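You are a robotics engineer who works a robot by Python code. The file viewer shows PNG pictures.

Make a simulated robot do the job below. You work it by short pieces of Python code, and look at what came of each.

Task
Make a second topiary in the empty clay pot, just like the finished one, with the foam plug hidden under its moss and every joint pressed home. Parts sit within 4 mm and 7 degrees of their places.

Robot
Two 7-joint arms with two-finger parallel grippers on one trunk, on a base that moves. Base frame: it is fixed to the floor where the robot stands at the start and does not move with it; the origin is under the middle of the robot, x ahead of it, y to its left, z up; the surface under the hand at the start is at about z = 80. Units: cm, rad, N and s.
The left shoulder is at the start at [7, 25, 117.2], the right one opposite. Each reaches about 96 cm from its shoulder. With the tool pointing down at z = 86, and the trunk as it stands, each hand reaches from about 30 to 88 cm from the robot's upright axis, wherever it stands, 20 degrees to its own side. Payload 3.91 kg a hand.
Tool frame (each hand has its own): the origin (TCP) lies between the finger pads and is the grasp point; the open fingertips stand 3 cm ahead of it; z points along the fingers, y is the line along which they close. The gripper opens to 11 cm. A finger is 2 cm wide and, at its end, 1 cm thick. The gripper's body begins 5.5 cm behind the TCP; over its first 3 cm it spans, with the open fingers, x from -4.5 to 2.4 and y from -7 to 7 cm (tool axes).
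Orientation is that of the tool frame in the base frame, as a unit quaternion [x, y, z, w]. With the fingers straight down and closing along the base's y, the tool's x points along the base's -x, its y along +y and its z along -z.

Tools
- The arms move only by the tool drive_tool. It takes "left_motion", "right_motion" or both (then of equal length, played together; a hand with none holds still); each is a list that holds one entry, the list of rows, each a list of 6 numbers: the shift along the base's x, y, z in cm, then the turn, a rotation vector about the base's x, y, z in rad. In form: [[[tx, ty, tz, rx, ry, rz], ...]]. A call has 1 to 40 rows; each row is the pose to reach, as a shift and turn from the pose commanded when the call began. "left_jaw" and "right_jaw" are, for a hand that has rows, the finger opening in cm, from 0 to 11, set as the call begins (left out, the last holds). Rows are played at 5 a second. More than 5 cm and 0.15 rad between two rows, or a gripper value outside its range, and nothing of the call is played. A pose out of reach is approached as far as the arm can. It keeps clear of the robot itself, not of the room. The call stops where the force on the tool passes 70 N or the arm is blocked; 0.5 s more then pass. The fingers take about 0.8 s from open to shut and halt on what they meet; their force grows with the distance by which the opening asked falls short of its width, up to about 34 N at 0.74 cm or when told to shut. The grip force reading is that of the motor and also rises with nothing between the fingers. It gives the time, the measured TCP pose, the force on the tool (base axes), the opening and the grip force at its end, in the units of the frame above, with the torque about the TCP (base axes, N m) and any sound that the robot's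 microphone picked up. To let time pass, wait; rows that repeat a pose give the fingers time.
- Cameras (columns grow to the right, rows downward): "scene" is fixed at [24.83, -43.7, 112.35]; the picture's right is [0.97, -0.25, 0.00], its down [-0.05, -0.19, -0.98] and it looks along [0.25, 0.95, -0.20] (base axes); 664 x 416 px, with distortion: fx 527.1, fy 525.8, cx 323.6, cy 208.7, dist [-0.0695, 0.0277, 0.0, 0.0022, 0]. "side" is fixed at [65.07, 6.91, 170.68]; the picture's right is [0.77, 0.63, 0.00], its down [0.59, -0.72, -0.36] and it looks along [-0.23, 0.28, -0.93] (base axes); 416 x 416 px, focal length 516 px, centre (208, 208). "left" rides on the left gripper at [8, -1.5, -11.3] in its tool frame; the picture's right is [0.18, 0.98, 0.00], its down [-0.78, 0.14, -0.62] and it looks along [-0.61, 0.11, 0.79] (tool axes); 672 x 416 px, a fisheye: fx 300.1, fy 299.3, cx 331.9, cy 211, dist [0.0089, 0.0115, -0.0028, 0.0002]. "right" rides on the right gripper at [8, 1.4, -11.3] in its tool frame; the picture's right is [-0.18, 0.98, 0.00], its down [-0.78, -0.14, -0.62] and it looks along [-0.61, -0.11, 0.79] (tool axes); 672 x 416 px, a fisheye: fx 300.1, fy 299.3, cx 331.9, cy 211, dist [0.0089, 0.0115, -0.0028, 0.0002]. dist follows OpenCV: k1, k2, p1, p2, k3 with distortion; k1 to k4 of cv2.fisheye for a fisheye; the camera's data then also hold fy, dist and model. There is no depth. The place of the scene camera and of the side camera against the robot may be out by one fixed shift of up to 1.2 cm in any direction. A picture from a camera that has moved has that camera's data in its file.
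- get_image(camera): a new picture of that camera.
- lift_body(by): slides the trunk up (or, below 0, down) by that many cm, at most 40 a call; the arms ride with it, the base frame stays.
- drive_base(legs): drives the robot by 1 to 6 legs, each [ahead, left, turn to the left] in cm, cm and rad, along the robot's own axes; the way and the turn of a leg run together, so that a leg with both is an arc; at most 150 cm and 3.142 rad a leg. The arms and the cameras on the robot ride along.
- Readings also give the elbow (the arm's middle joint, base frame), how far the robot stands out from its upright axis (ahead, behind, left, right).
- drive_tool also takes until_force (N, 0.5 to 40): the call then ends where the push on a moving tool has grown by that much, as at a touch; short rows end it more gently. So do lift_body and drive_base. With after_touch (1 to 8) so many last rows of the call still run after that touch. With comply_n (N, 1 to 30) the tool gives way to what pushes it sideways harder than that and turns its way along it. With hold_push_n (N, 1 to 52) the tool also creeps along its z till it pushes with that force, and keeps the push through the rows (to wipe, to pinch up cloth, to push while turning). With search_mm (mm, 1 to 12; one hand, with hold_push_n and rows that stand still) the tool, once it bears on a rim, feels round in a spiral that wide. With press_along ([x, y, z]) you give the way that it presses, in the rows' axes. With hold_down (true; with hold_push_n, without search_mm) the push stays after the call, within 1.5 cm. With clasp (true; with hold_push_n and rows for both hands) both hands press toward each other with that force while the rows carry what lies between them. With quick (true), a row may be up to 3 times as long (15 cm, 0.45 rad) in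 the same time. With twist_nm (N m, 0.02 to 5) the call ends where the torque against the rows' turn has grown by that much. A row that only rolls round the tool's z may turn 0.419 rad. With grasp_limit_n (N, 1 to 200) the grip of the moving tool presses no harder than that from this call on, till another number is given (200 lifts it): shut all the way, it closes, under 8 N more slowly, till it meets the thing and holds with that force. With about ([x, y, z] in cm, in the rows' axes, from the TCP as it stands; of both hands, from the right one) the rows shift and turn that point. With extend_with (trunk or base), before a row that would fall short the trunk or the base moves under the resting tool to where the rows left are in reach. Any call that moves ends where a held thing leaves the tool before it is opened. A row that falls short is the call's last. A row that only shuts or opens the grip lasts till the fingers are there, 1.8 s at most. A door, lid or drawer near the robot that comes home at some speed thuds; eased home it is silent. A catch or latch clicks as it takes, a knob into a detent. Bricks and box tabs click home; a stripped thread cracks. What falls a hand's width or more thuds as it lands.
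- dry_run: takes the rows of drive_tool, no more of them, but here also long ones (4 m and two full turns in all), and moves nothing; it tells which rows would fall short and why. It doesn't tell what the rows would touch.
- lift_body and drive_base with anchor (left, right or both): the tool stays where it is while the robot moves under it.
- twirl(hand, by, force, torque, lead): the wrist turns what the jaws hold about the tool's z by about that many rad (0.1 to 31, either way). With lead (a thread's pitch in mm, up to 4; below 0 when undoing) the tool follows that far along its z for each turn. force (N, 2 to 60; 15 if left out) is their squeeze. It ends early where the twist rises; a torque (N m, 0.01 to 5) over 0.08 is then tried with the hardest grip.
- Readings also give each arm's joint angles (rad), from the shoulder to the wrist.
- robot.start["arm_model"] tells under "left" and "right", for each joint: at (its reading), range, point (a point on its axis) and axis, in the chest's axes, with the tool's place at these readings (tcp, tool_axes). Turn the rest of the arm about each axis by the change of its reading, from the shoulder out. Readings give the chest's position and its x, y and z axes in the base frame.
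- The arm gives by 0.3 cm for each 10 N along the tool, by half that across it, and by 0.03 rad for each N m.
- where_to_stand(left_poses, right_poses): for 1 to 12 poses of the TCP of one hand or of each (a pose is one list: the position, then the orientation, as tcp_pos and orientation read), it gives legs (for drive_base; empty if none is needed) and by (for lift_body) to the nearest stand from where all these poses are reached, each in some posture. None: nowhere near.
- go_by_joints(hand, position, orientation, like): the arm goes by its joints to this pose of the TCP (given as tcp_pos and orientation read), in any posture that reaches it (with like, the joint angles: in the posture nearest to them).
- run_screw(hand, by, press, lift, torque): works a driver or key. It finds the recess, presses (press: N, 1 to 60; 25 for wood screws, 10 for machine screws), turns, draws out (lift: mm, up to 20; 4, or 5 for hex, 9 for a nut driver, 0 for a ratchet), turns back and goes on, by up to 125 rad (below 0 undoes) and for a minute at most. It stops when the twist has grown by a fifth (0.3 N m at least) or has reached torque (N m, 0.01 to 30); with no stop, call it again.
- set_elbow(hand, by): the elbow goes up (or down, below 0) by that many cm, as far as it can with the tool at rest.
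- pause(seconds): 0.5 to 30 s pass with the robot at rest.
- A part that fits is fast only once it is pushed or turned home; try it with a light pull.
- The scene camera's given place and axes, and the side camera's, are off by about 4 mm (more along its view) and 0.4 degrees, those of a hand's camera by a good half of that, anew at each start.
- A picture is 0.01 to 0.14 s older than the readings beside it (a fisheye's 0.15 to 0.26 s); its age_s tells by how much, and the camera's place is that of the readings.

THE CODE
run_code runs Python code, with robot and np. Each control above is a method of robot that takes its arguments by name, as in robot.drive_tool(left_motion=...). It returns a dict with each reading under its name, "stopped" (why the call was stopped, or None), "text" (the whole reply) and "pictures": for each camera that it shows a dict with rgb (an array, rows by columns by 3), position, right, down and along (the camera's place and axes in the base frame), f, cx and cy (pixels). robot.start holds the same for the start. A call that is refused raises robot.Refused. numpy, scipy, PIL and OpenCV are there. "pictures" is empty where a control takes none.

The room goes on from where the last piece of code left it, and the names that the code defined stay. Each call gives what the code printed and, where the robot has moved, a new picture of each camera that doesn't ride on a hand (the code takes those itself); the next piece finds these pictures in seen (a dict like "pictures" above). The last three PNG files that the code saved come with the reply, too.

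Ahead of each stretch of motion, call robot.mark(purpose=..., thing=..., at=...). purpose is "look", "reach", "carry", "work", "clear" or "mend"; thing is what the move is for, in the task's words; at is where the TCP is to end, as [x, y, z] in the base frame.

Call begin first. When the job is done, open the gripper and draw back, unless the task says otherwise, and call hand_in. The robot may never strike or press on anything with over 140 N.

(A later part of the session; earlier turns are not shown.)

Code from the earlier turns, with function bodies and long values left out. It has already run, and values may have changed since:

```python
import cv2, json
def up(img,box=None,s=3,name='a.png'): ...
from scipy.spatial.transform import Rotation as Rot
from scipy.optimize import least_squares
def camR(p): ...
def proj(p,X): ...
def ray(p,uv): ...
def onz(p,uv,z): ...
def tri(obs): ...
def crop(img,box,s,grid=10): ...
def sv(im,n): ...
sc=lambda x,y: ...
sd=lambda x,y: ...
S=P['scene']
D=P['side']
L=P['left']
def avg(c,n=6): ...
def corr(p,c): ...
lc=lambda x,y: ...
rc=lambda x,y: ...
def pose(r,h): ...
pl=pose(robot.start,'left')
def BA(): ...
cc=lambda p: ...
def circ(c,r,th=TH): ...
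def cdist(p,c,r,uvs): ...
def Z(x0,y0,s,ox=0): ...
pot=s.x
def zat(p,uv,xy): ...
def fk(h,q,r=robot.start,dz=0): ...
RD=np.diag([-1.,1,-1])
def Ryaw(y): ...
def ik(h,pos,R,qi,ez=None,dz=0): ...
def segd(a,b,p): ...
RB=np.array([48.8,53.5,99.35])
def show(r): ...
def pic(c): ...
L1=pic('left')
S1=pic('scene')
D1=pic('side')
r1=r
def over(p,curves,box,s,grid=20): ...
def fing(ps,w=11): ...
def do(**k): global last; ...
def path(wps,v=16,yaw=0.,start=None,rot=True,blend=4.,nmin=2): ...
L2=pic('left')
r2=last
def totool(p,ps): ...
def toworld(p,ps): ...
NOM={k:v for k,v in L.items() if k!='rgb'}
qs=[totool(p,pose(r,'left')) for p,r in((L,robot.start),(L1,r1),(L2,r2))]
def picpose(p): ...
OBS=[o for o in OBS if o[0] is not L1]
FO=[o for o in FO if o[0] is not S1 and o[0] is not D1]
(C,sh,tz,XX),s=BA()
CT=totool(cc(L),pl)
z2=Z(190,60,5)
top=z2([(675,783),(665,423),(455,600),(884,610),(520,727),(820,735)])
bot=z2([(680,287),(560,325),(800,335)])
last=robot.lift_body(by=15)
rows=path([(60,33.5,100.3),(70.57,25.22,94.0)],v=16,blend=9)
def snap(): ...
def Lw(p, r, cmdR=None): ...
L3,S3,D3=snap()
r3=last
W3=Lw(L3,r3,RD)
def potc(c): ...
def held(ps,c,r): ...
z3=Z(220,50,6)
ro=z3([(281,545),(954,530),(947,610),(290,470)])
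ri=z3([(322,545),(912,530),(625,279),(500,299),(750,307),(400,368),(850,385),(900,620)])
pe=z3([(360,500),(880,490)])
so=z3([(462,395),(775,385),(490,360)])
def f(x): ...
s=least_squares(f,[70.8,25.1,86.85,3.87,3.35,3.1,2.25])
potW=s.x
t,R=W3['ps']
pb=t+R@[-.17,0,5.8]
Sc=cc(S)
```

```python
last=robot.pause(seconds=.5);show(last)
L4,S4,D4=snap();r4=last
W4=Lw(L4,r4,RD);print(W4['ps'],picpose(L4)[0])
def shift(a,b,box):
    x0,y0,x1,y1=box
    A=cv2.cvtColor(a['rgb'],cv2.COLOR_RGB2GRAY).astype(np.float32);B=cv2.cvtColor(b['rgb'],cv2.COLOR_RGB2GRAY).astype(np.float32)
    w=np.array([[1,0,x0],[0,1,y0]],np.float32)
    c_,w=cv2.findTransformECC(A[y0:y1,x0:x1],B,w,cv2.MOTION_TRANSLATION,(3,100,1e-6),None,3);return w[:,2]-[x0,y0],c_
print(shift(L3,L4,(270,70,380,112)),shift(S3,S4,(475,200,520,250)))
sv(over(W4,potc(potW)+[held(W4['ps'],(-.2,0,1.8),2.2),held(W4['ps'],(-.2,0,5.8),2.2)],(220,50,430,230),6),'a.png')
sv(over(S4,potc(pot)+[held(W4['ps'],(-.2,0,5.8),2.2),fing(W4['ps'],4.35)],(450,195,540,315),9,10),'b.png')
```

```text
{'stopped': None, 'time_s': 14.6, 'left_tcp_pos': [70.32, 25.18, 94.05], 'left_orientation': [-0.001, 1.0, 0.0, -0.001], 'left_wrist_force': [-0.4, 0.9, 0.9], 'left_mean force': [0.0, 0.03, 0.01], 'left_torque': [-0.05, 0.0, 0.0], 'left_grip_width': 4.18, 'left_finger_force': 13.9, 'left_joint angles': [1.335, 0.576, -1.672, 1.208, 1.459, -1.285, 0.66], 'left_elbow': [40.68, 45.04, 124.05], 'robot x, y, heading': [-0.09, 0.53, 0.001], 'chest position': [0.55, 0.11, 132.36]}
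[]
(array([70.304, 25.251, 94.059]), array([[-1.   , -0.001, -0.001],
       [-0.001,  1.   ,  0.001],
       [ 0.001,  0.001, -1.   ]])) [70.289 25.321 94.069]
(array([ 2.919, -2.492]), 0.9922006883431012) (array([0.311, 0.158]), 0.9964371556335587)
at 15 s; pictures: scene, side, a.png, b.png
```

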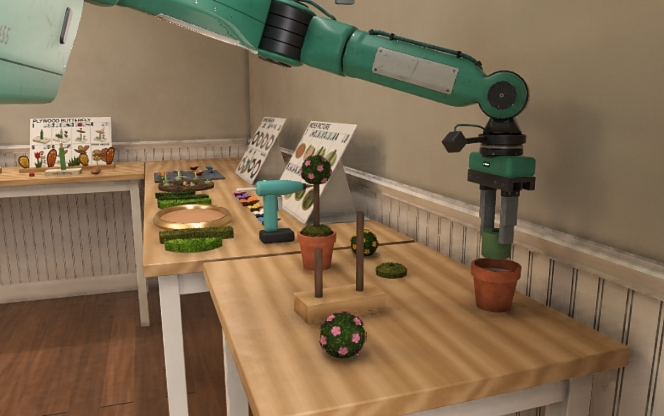

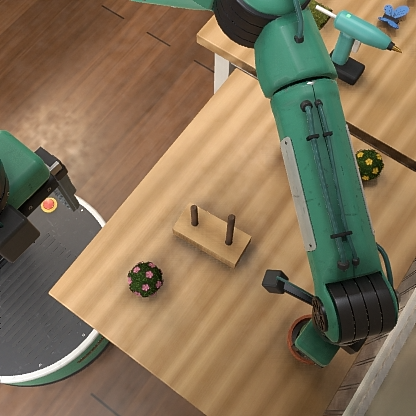

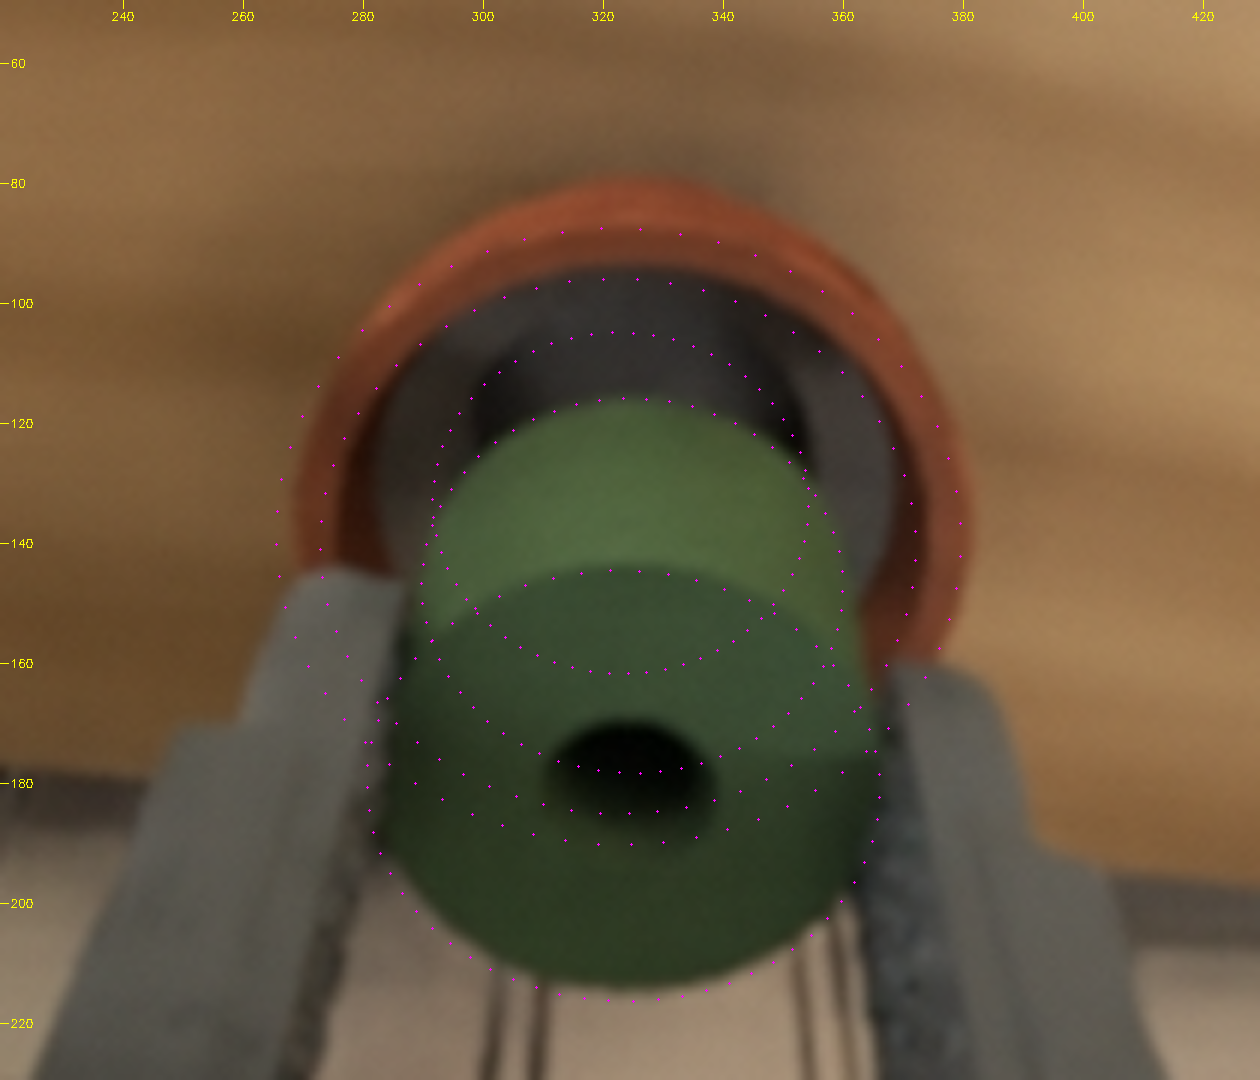

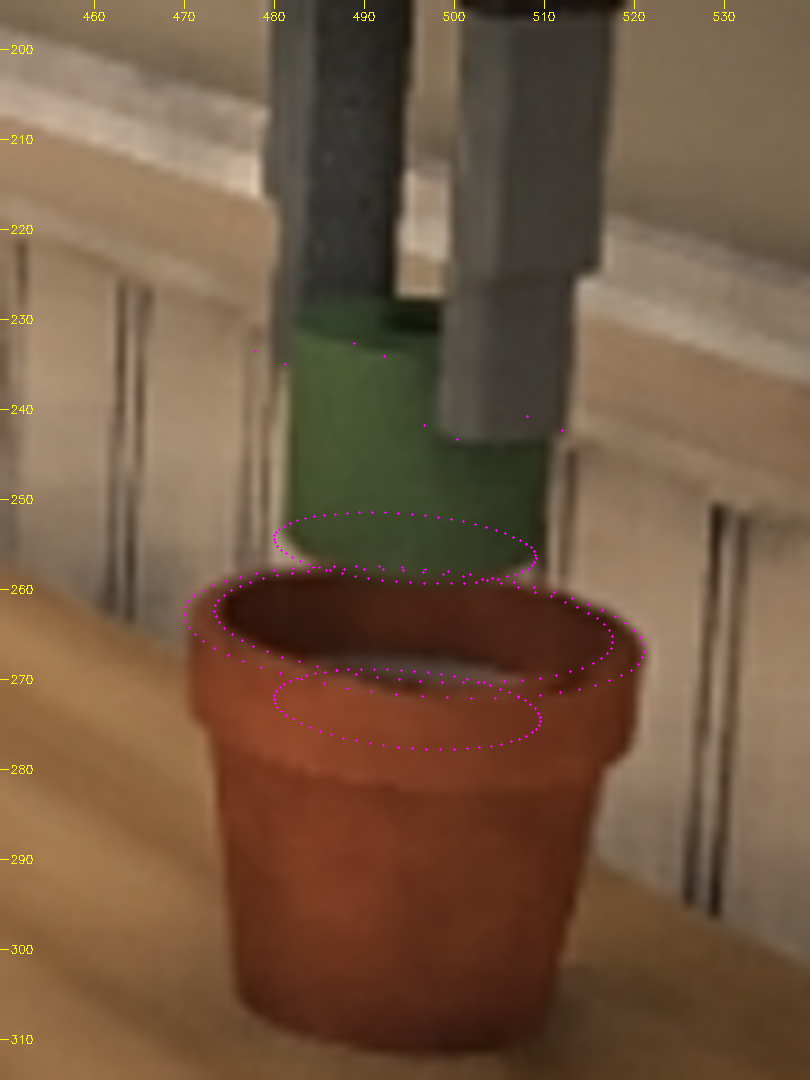

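```python
ro=z3([(293,520),(972,510),(962,600),(305,440)]);ri=z3([(336,530),(928,520),(630,263),(500,291),(760,290),(400,368),(865,365),(915,605)]);pe=z3([(374,480),(895,480)]);so=z3([(470,410),(808,420),(490,360)])
def f(x):
    return np.r_[cdist(W4,(x[0],x[1],x[2]-.1),x[3],ro),cdist(W4,x[:3],x[4],ri),cdist(W4,(x[0],x[1],x[2]-1.55),x[5],pe),cdist(W4,(x[0],x[1],x[2]-1.55),x[6],so)*.3,(x[2]-86.85)/.15,(x[3]-3.875)/.08]
s=least_squares(f,[70.8,25.1,86.85,3.87,3.35,3.1,2.25]);print(s.x,s.fun);potW=s.x
t,R=W4['ps'];pb=t+R@[-.16,0,5.8];d=potW[:2]-pb[:2];print(d)
assert np.abs(d).max()<.25
zs_=[-.5,-1,-1.5,-2,-2.4,-2.7,-3,-3.3,-3.6,-3.8,-4.0]
do(left_motion=[[[d[0]*min(1,(i+1)/3),d[1]*min(1,(i+1)/3),z,0,0,0] for i,z in enumerate(zs_)]],until_force=4)
L5,S5,D5=snap()
sv(crop(L5['rgb'],(220,70,430,250),5,20),'a.png')
sv(crop(S5['rgb'],(450,205,540,320),8,10),'b.png')
```

```text
[70.617 25.249 86.821  3.836  3.308  3.111  2.277] [ 0.053  0.159  0.052  0.156 -0.214 -0.082 -0.047  0.013 -0.044  0.393 -0.243  0.229 -0.068  0.068  0.318  0.117 -0.438 -0.19  -0.493]
[ 0.156 -0.006]
{'stopped': None, 'time_s': 17.2, 'left_tcp_pos': [70.61, 25.11, 90.04], 'left_orientation': [-0.001, 1.0, 0.0, -0.001], 'left_wrist_force': [-0.1, 0.7, -0.3], 'left_torque': [0.0, 0.01, -0.02], 'left_grip_width': 4.18, 'left_finger_force': 13.8, 'left_joint angles': [1.276, 0.541, -1.67, 1.134, 1.436, -1.236, 0.63], 'left_elbow': [41.02, 43.98, 121.68], 'robot x, y, heading': [-0.09, 0.53, 0.001], 'chest position': [0.54, 0.1, 132.36]}
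["left joints allow a turn about the tool's z of: [3.491, -2.443]"]
at 17 s; pictures: scene, side, a.png, b.png
```

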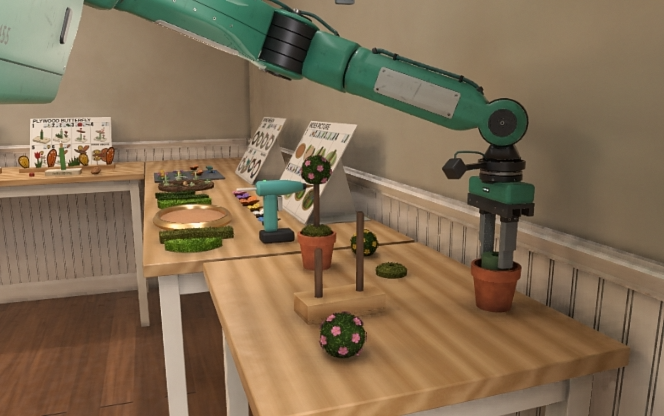

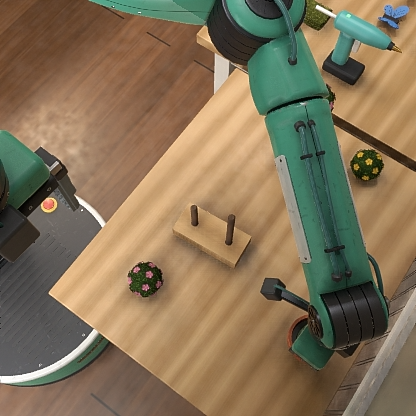

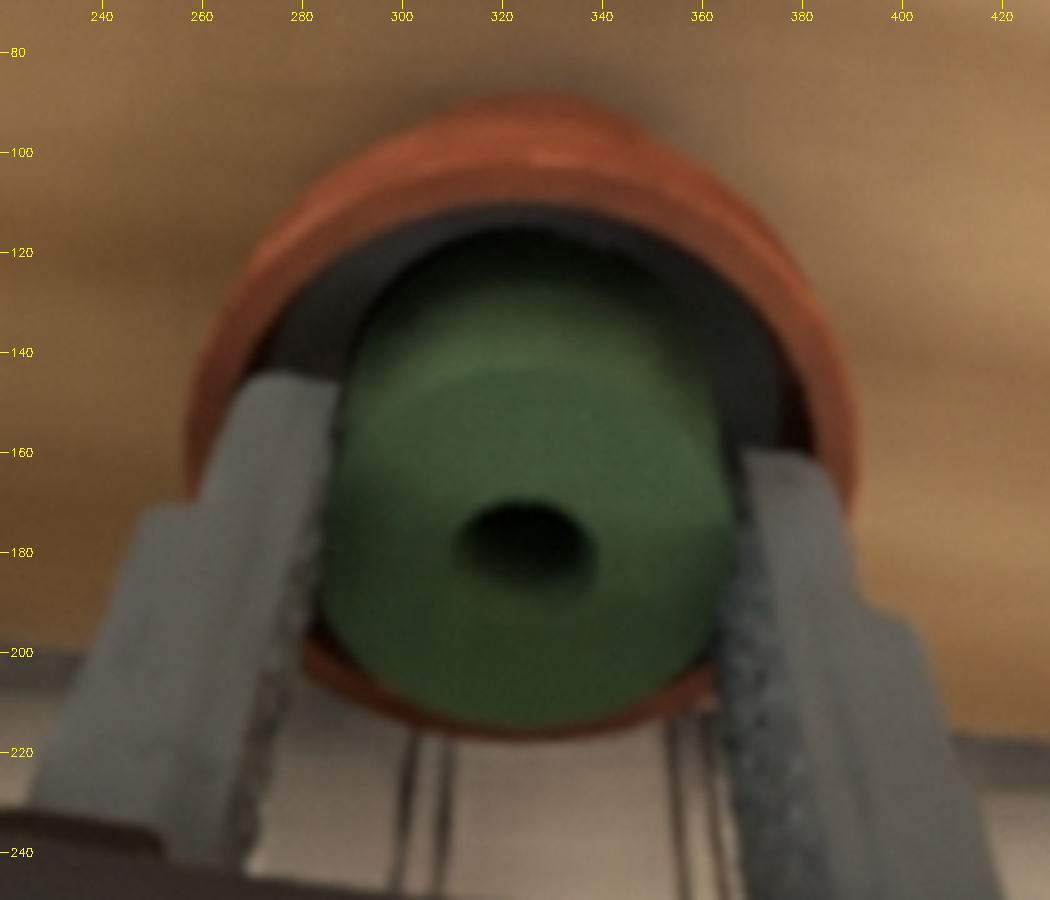

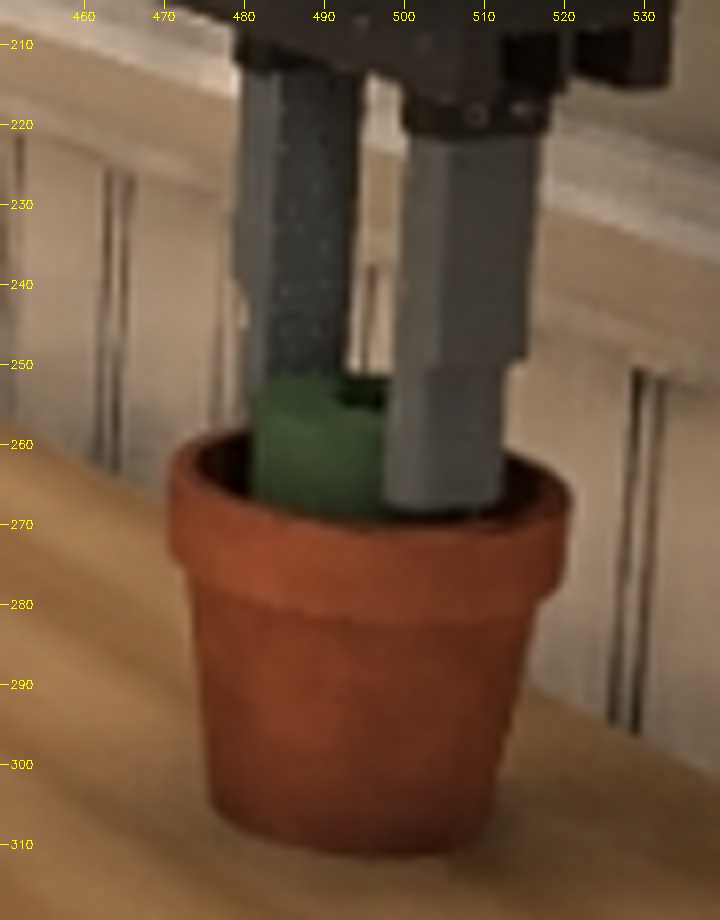

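```python
robot.mark(purpose='clear',thing='foam plug',at=[70.6,25.1,90.05])
do(left_motion=[[[0,0,0,0,0,0]]],left_jaw=5.2)
last=robot.pause(seconds=.5)
L5,S5,D5=snap();W5=Lw(L5,last,RD);print(W5['ps'][0])
sv(over(W5,potc(potW)[:2]+[circ((potW[0],potW[1],87),2.2)],(220,70,430,250),5,20),'a.png')
sv(over(S5,[circ((pot[0],pot[1],87),2.2)],(450,205,540,320),8,10),'b.png')
```

```text
{'stopped': None, 'time_s': 17.7, 'left_tcp_pos': [70.61, 25.14, 89.99], 'left_orientation': [-0.001, 1.0, 0.0, -0.001], 'left_wrist_force': [-0.6, 0.0, -1.0], 'left_mean force': [-0.37, -0.23, 0.13], 'left_torque': [-0.01, 0.01, -0.02], 'left_grip_width': 5.19, 'left_finger_force': 0.0, 'left_joint angles': [1.274, 0.541, -1.67, 1.133, 1.438, -1.234, 0.628], 'left_elbow': [41.02, 43.98, 121.68], 'robot x, y, heading': [-0.09, 0.53, 0.001], 'chest position': [0.55, 0.11, 132.36]}
["left joints allow a turn about the tool's z of: [3.491, -2.443]"]
[70.61  25.188 90.049]
at 18 s; pictures: scene, side, a.png, b.png
```

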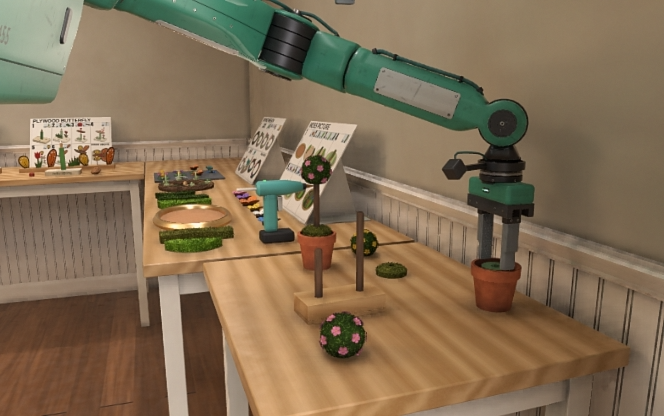

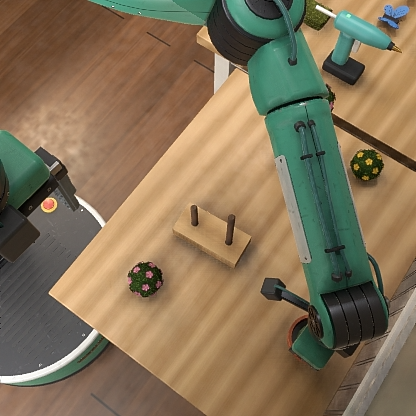

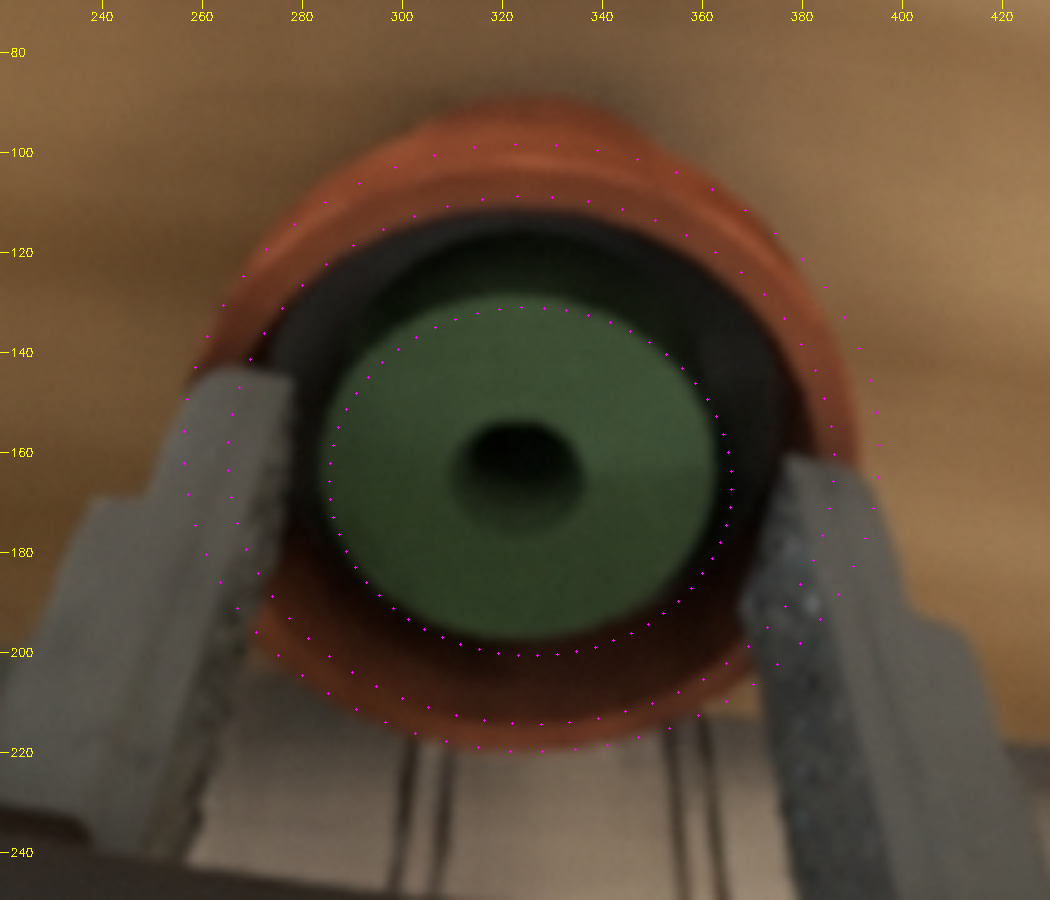

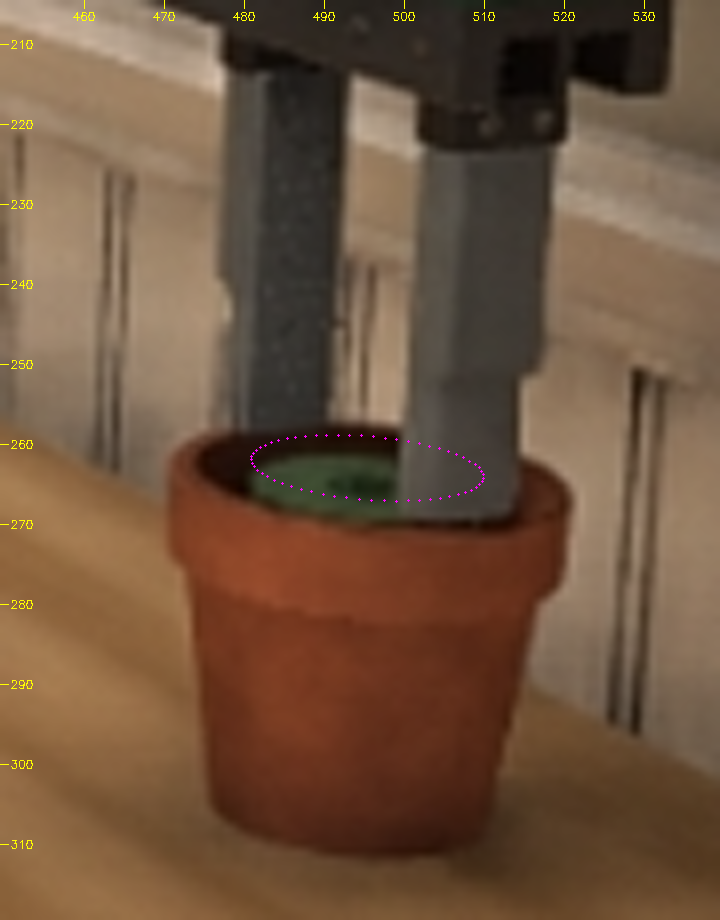

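```python
robot.mark(purpose='work',thing='foam plug',at=[70.6,25.1,89.4])
do(left_motion=[[[0,0,0,0,0,0],[0,0,-.05,0,0,0],[0,0,-.12,0,0,0]]+[[0,0,-.12-.15*i,0,0,0] for i in range(1,7)]],left_jaw=1.5,until_force=3)
Sa=pic('scene')
do(left_motion=[[[0,0,0,0,0,0]]*8],hold_push_n=28)
L6,S6,D6=snap()
sv(crop(L6['rgb'],(220,70,430,250),5,20),'a.png')
sv(np.hstack([over(p,[circ((pot[0],pot[1],86.5),2.2)],(465,235,525,315),8,10) for p in (S5,Sa,S6)]),'b.png')
```

```text
{'stopped': "stopped in row 8 (left hand): the force on the tool changed by as much as was asked; the commanded pose now lies on the row's line, as far along as the tool got", 'time_s': 21.9, 'left_tcp_pos': [70.67, 25.19, 89.66], 'left_orientation': [-0.001, 1.0, -0.001, -0.003], 'left_wrist_force': [-0.5, -0.4, 1.2], 'left_torque': [0.04, 0.03, 0.02], 'left_grip_width': 1.6, 'left_finger_force': 0.0, 'left_joint angles': [1.265, 0.536, -1.665, 1.119, 1.438, -1.234, 0.618], 'left_elbow': [40.79, 43.43, 121.54], 'robot x, y, heading': [-0.09, 0.53, 0.001], 'chest position': [0.53, 0.1, 132.36]}
["left joints allow a turn about the tool's z of: [3.491, -2.443]", 'heard: snap', "stopped in row 8 (left hand): the force on the tool changed by as much as was asked; the commanded pose now lies on the row's line, as far along as the tool got"]
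{'stopped': None, 'time_s': 23.7, 'left_tcp_pos': [70.69, 25.15, 89.65], 'left_orientation': [-0.002, 1.0, 0.0, -0.001], 'left_wrist_force': [-6.9, 3.2, 28.9], 'left_mean force': [-5.16, 2.42, 23.25], 'left_torque': [0.24, 0.24, 0.04], 'left_grip_width': 1.61, 'left_finger_force': 0.8, 'left_joint angles': [1.26, 0.524, -1.66, 1.094, 1.436, -1.236, 0.609], 'left_elbow': [41.04, 43.34, 121.27], 'robot x, y, heading': [-0.09, 0.53, 0.001], 'chest position': [0.02, 0.05, 132.25]}
["left joints allow a turn about the tool's z of: [3.491, -2.443]"]
at 24 s; pictures: scene, side, a.png, b.png
```

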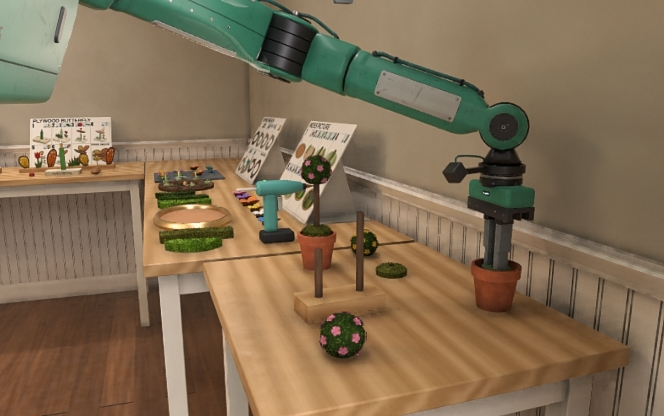

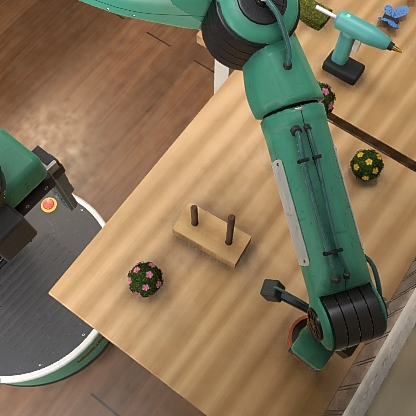

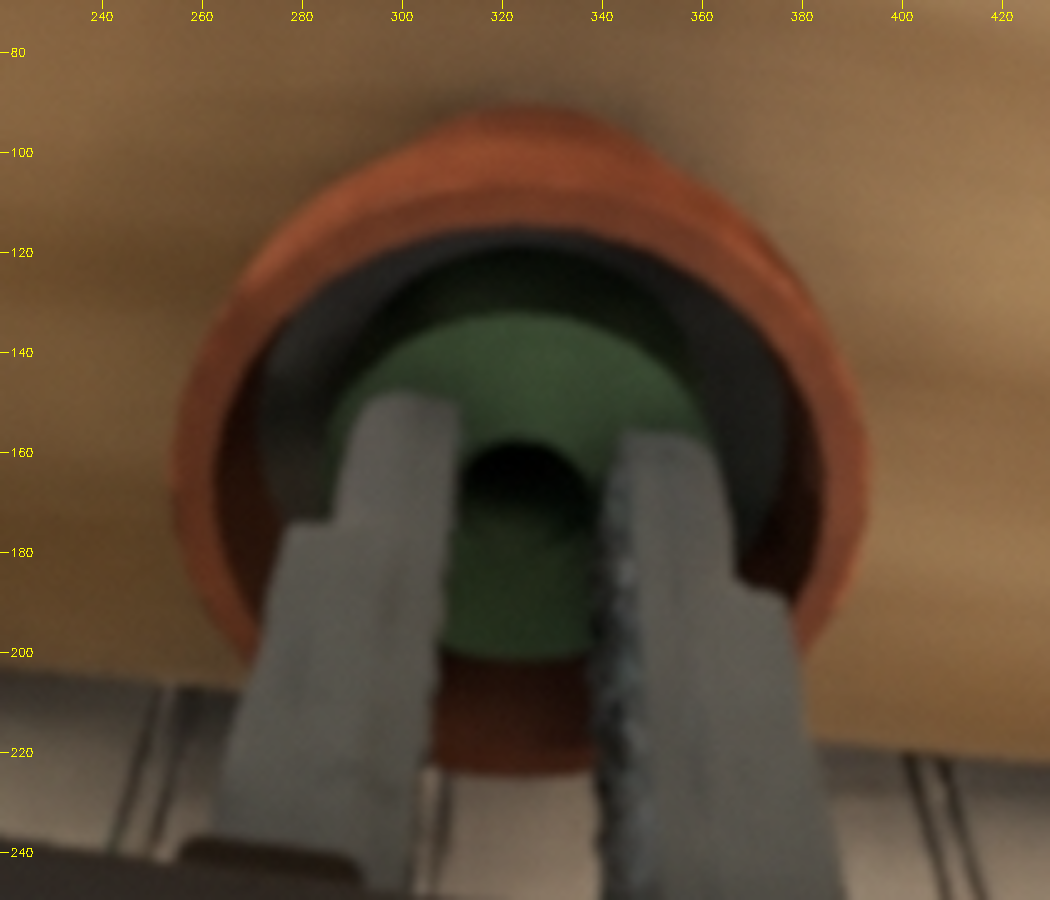

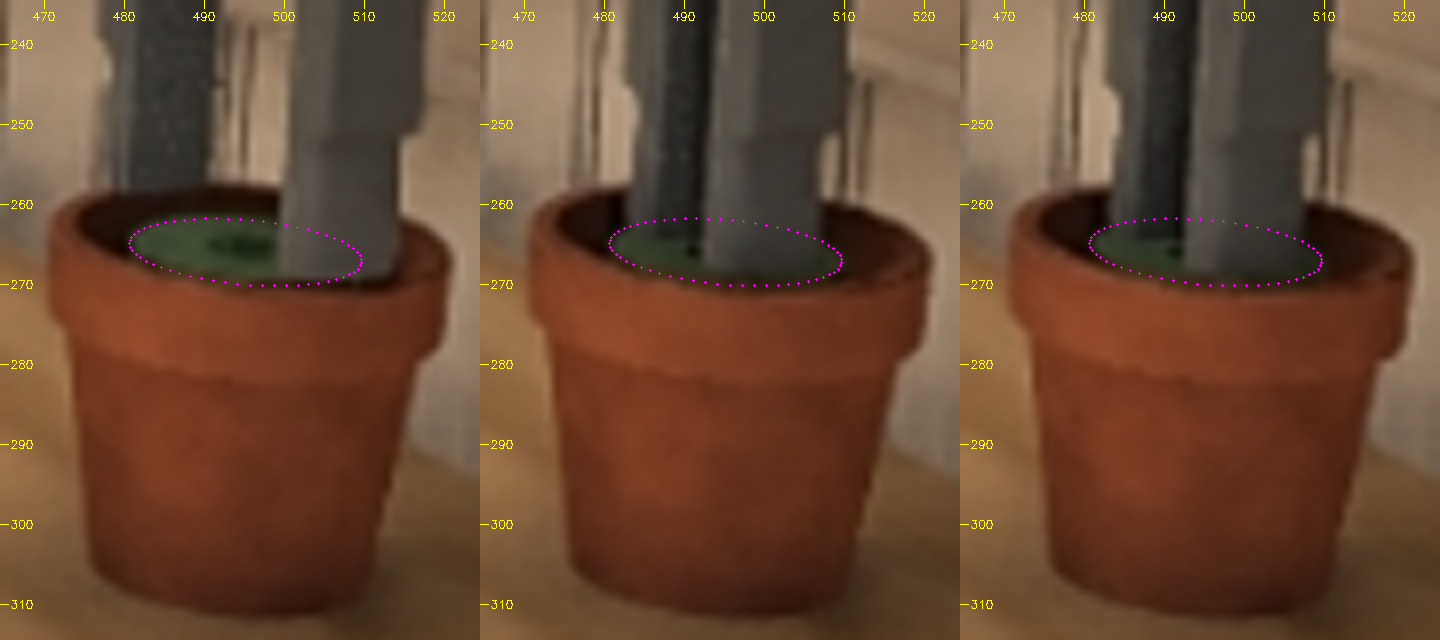

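```python
robot.mark(purpose='clear',thing='foam plug',at=[70.6,25.2,91.7])
do(left_motion=[[[0,0,.6,0,0,0],[0,0,1.8,0,0,0],[0,0,3.0,0,0,0]]])
robot.mark(purpose='reach',thing='moss',at=[61.2,45.15,83.2])
do(left_motion=path([(66,35,92.5),(61.15,45.15,88.0)],v=16,blend=8),left_jaw=7.6)
last=robot.pause(seconds=.5)
L7,S7,D7=snap();W7=Lw(L7,last,RD);print(W7['ps']);r7=last
ps=fk('left',np.array(last['left_joint angles']),last)[2];print(ps[3:6],segd(ps[4],ps[5],RB))
sv(over(W7,[circ((61.18,45.16,79.95),2.95),circ((61.18,45.16,80.9),2.95),circ((61.18,45.16,81.7),.75)],(230,50,420,220),6,20),'a.png')
sv(over(S7,[fing(W7['ps'],7.6)],(280,90,460,300),5,20),'b.png')
```

```text
{'stopped': None, 'time_s': 24.8, 'left_tcp_pos': [70.67, 25.09, 91.4], 'left_orientation': [-0.001, 1.0, -0.002, -0.003], 'left_wrist_force': [-0.4, 0.3, 0.4], 'left_torque': [0.01, 0.0, 0.02], 'left_grip_width': 1.6, 'left_finger_force': 0.0, 'left_joint angles': [1.279, 0.548, -1.644, 1.145, 1.435, -1.265, 0.628], 'left_elbow': [40.72, 44.16, 121.95], 'robot x, y, heading': [-0.09, 0.53, 0.001], 'chest position': [0.57, 0.08, 132.22]}
["left joints allow a turn about the tool's z of: [3.491, -2.443]"]
{'stopped': None, 'time_s': 27.0, 'left_tcp_pos': [61.11, 45.24, 87.77], 'left_orientation': [0.0, 1.0, 0.0, 0.001], 'left_wrist_force': [0.0, -0.9, -0.5], 'left_torque': [0.04, -0.02, 0.01], 'left_grip_width': 7.61, 'left_finger_force': 0.0, 'left_joint angles': [1.189, 0.974, -1.66, 1.356, 1.431, -1.124, 0.424], 'left_elbow': [29.31, 57.01, 123.14], 'robot x, y, heading': [-0.09, 0.53, 0.001], 'chest position': [0.56, 0.25, 132.23]}
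["left joints allow a turn about the tool's z of: [3.316, -2.618]"]
(array([61.09 , 45.259, 87.729]), array([[-1.   ,  0.   ,  0.002],
       [ 0.   ,  1.   ,  0.001],
       [-0.002,  0.001, -1.   ]]))
[[ 29.586  56.945 123.068]
 [ 40.061  54.4   117.783]
 [ 60.805  45.034 107.065]] 13.415716050539496
at 28 s; pictures: scene, side, a.png, b.png
```

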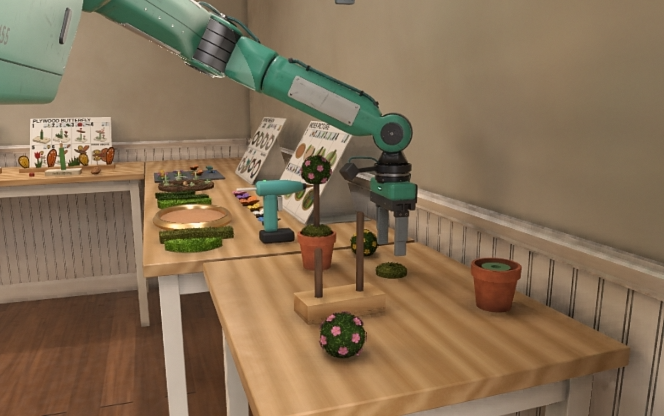

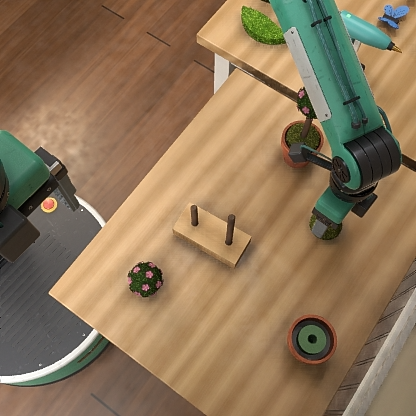

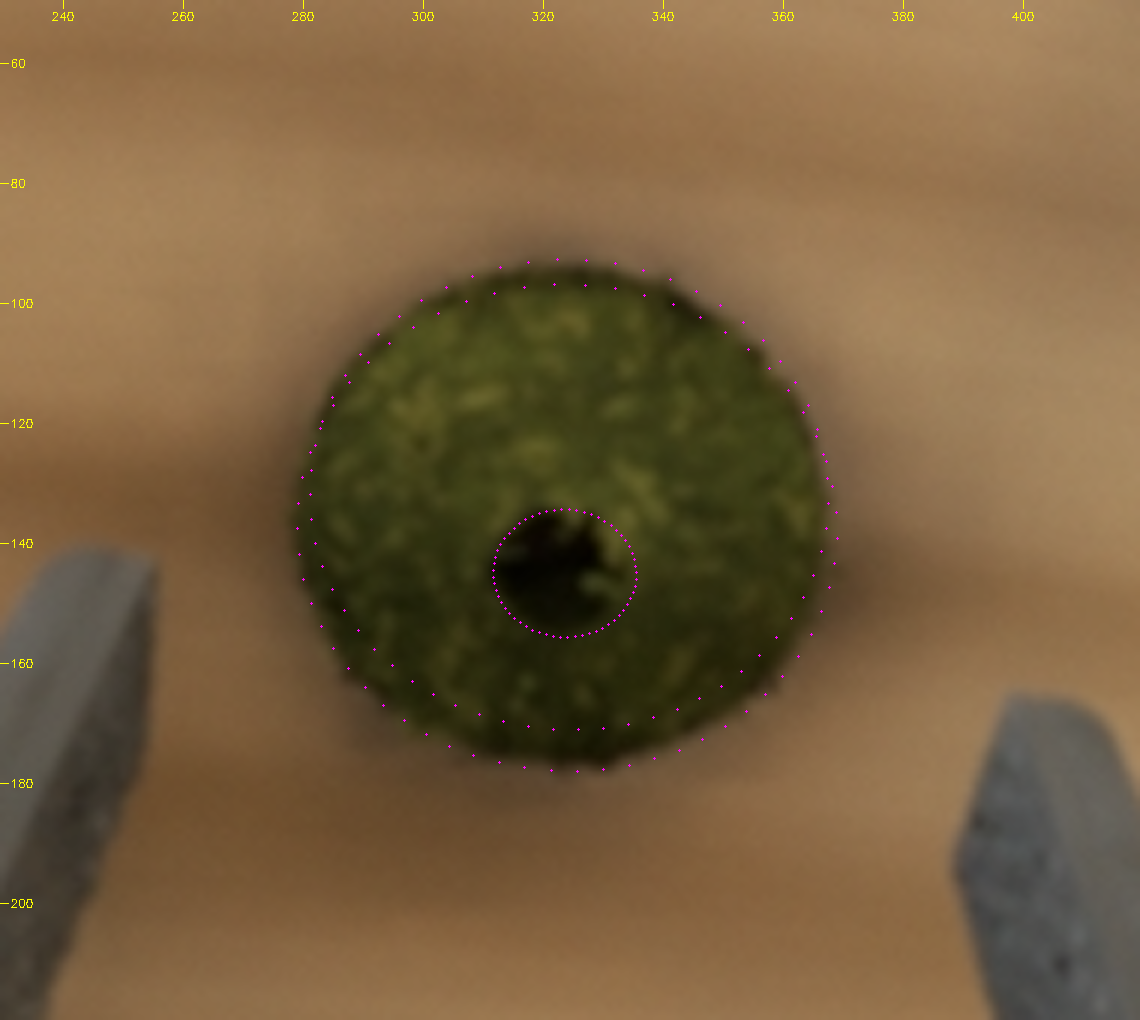

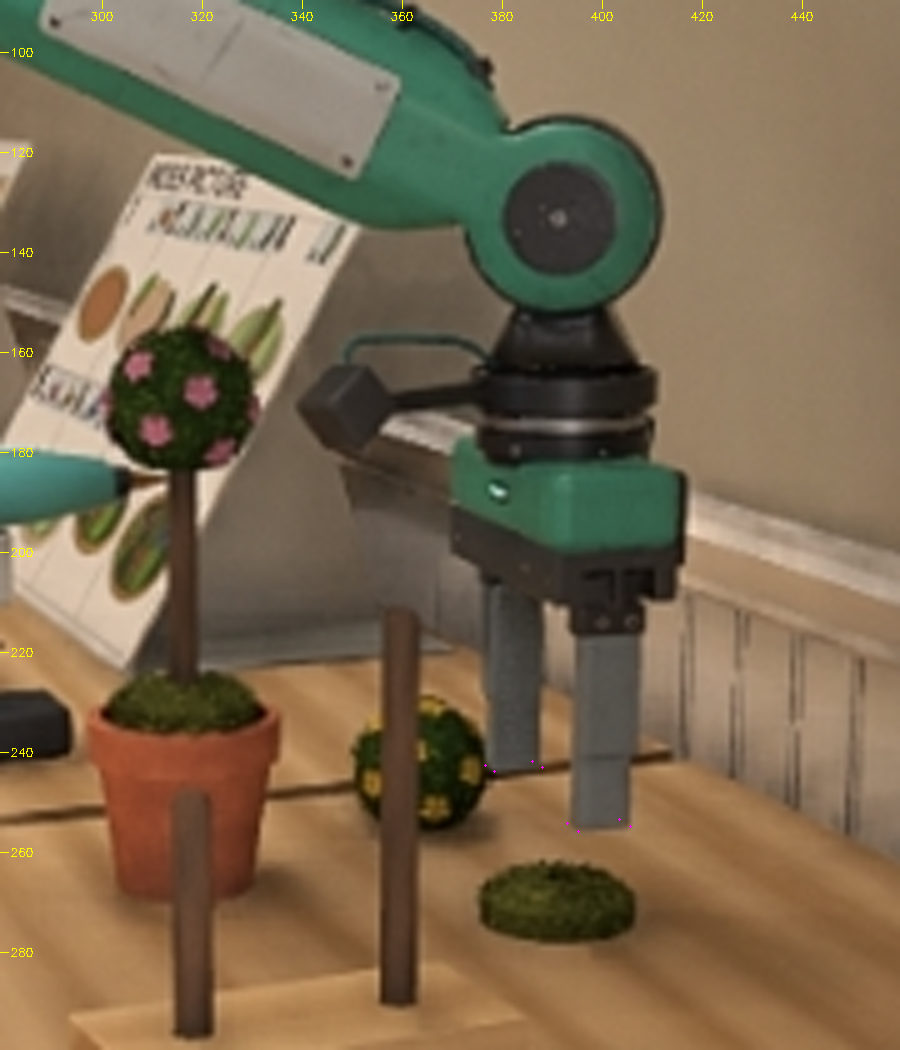

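```python
rows=path([(61.18,45.10,83.3)],v=6,start=W7['ps'][0],rot=False)
do(left_motion=rows)
do(left_motion=[[[0,0,0,0,0,0]]],left_jaw=0,grasp_limit_n=9)
L8,S8,D8=snap();W8=Lw(L8,last,RD);print(W8['ps']);r8=last
sv(over(W8,[circ((61.18,45.10,79.95),2.92),circ((61.18,45.10,80.9),2.92),circ((61.18,45.10,81.7),.75)],(230,80,420,250),6,20),'a.png')
sv(over(S8,[fing(W8['ps'],5.8)],(280,110,460,300),5,20),'b.png')
```

```text
{'stopped': None, 'time_s': 28.8, 'left_tcp_pos': [61.15, 45.13, 83.4], 'left_orientation': [0.0, 1.0, 0.0, 0.001], 'left_wrist_force': [-0.3, -0.2, 0.6], 'left_torque': [0.01, 0.01, -0.02], 'left_grip_width': 7.61, 'left_finger_force': 0.1, 'left_joint angles': [1.136, 0.918, -1.686, 1.267, 1.436, -1.049, 0.401], 'left_elbow': [30.51, 55.54, 121.2], 'robot x, y, heading': [-0.09, 0.53, 0.001], 'chest position': [0.58, 0.24, 132.24]}
["left joints allow a turn about the tool's z of: [3.316, -2.618]"]
{'stopped': None, 'time_s': 30.6, 'left_tcp_pos': [61.18, 45.1, 83.42], 'left_orientation': [0.002, 1.0, 0.0, 0.0], 'left_wrist_force': [-0.8, -0.6, 1.0], 'left_mean force': [-0.39, 0.22, 0.25], 'left_torque': [0.04, -0.03, -0.01], 'left_grip_width': 5.72, 'left_finger_force': 7.1, 'left_joint angles': [1.136, 0.915, -1.684, 1.262, 1.436, -1.054, 0.393], 'left_elbow': [30.26, 55.57, 120.96], 'robot x, y, heading': [-0.09, 0.53, 0.001], 'chest position': [0.55, 0.23, 132.25]}
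["left joints allow a turn about the tool's z of: [3.316, -2.618]"]
(array([61.134, 45.18 , 83.375]), array([[-1.   ,  0.003, -0.   ],
       [ 0.003,  1.   ,  0.001],
       [ 0.   ,  0.001, -1.   ]]))
at 31 s; pictures: scene, side, a.png, b.png
```

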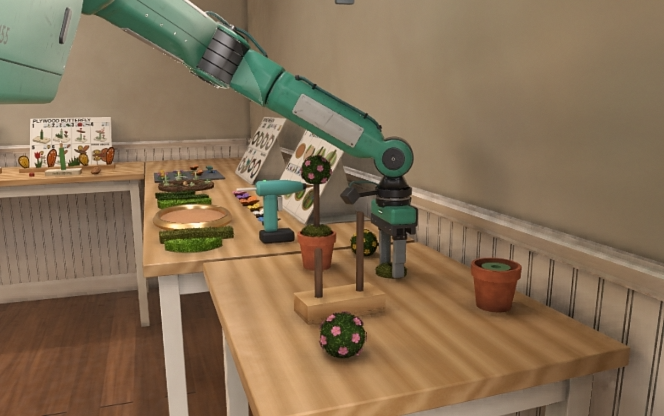

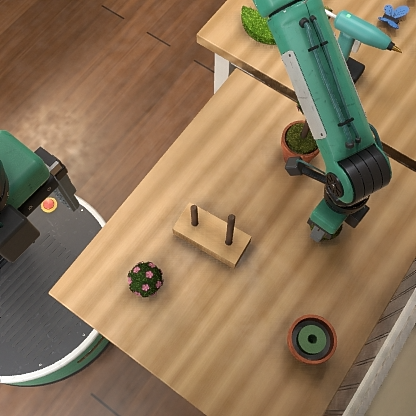

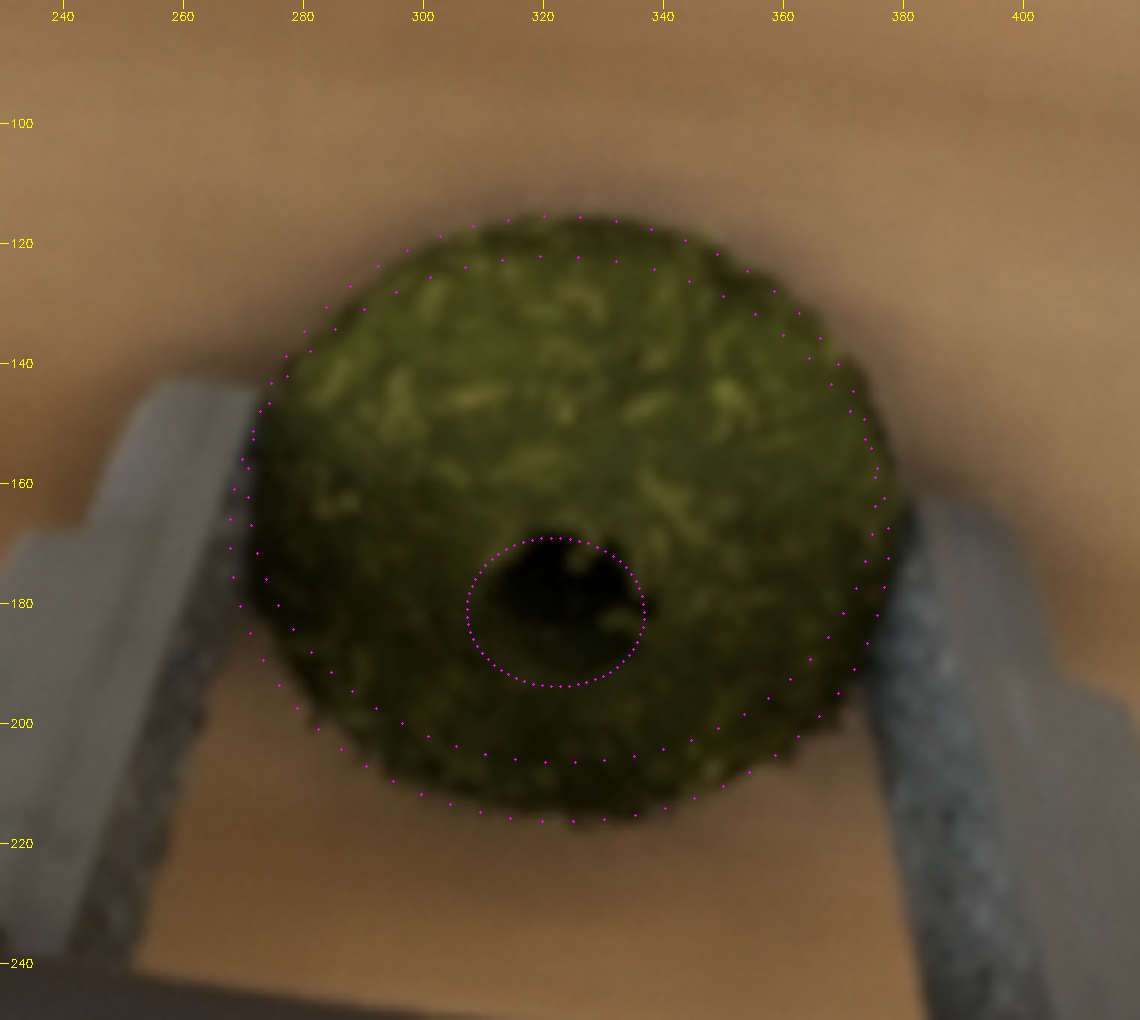

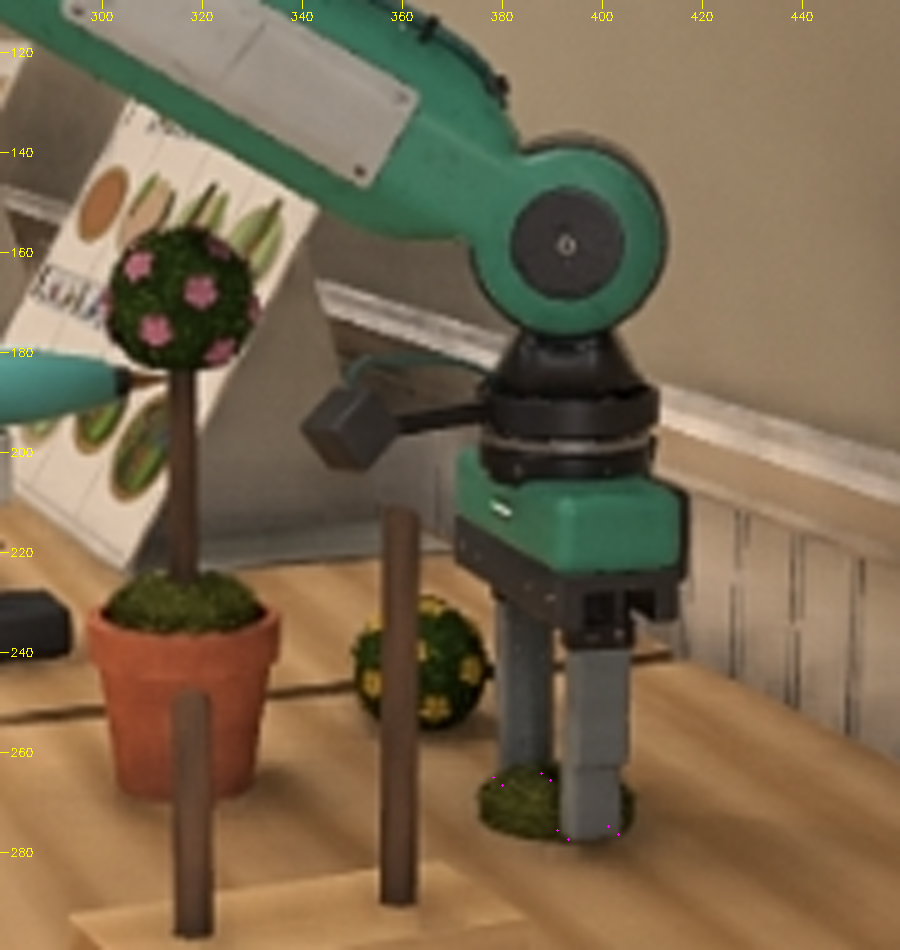

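```python
robot.mark(purpose='carry',thing='moss',at=[70.62,25.2,90.1])
do(left_motion=path([(61.6,44.3,94),(70.62,25.2,93.0)],v=15,blend=6,start=W8['ps'][0],rot=False))
last=robot.pause(seconds=.5)
L9,S9,D9=snap();W9=Lw(L9,last,RD);print(W9['ps']);r9=last
print(shift(L8,L9,(295,125,355,190)),shift(S,S9,(465,275,525,315)),shift(D,D8,(284,355,340,368)))
sv(over(W9,[circ(potW[:3]-[0,0,.1],potW[3]),circ(potW[:3],potW[4])],(220,50,430,230),6,20),'a.png')
sv(over(S9,[held(W9['ps'],(0,0,3.45),2.9),fing(W9['ps'],5.75)],(450,205,540,320),8,10),'b.png')
sv(crop(D8['rgb'],(278,305,348,375),10,10),'c.png')
```

```text
{'stopped': None, 'time_s': 33.7, 'left_tcp_pos': [70.58, 25.11, 93.1], 'left_orientation': [0.002, 1.0, 0.0, 0.0], 'left_wrist_force': [0.1, 0.5, -0.2], 'left_torque': [-0.02, 0.0, 0.02], 'left_grip_width': 5.72, 'left_finger_force': 8.0, 'left_joint angles': [1.299, 0.565, -1.63, 1.182, 1.428, -1.293, 0.637], 'left_elbow': [40.32, 44.76, 122.78], 'robot x, y, heading': [-0.09, 0.53, 0.001], 'chest position': [0.51, 0.1, 132.24]}
["left joints allow a turn about the tool's z of: [3.491, -2.269]"]
(array([70.56 , 25.192, 93.032]), array([[-1.   ,  0.005, -0.001],
       [ 0.005,  1.   ,  0.   ],
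       [ 0.001,  0.   , -1.   ]]))
Traceback (most recent call last):
  File "code25", line 6, in <module>
    print(shift(L8,L9,(295,125,355,190)),shift(S,S9,(465,275,525,315)),shift(D,D8,(284,355,340,368)))
                                                                       ~~~~~^^^^^^^^^^^^^^^^^^^^^^^^
  File "code19", line 9, in shift
    c_,w=cv2.findTransformECC(A[y0:y1,x0:x1],B,w,cv2.MOTION_TRANSLATION,(3,100,1e-6),None,3);return w[:,2]-[x0,y0],c_
         ~~~~~~~~~~~~~~~~~~~~^^^^^^^^^^^^^^^^^^^^^^^^^^^^^^^^^^^^^^^^^^^^^^^^^^^^^^^^^^^^^^^
cv2.error: OpenCV(4.12.0) /io/opencv/modules/video/src/ecc.cpp:589: error: (-7:Iterations do not converge) The algorithm stopped before its convergence. The correlation is going to be minimized. Images may be uncorrelated or non-overlapped in function 'findTransformECC'
at 34 s; pictures: scene, side
```

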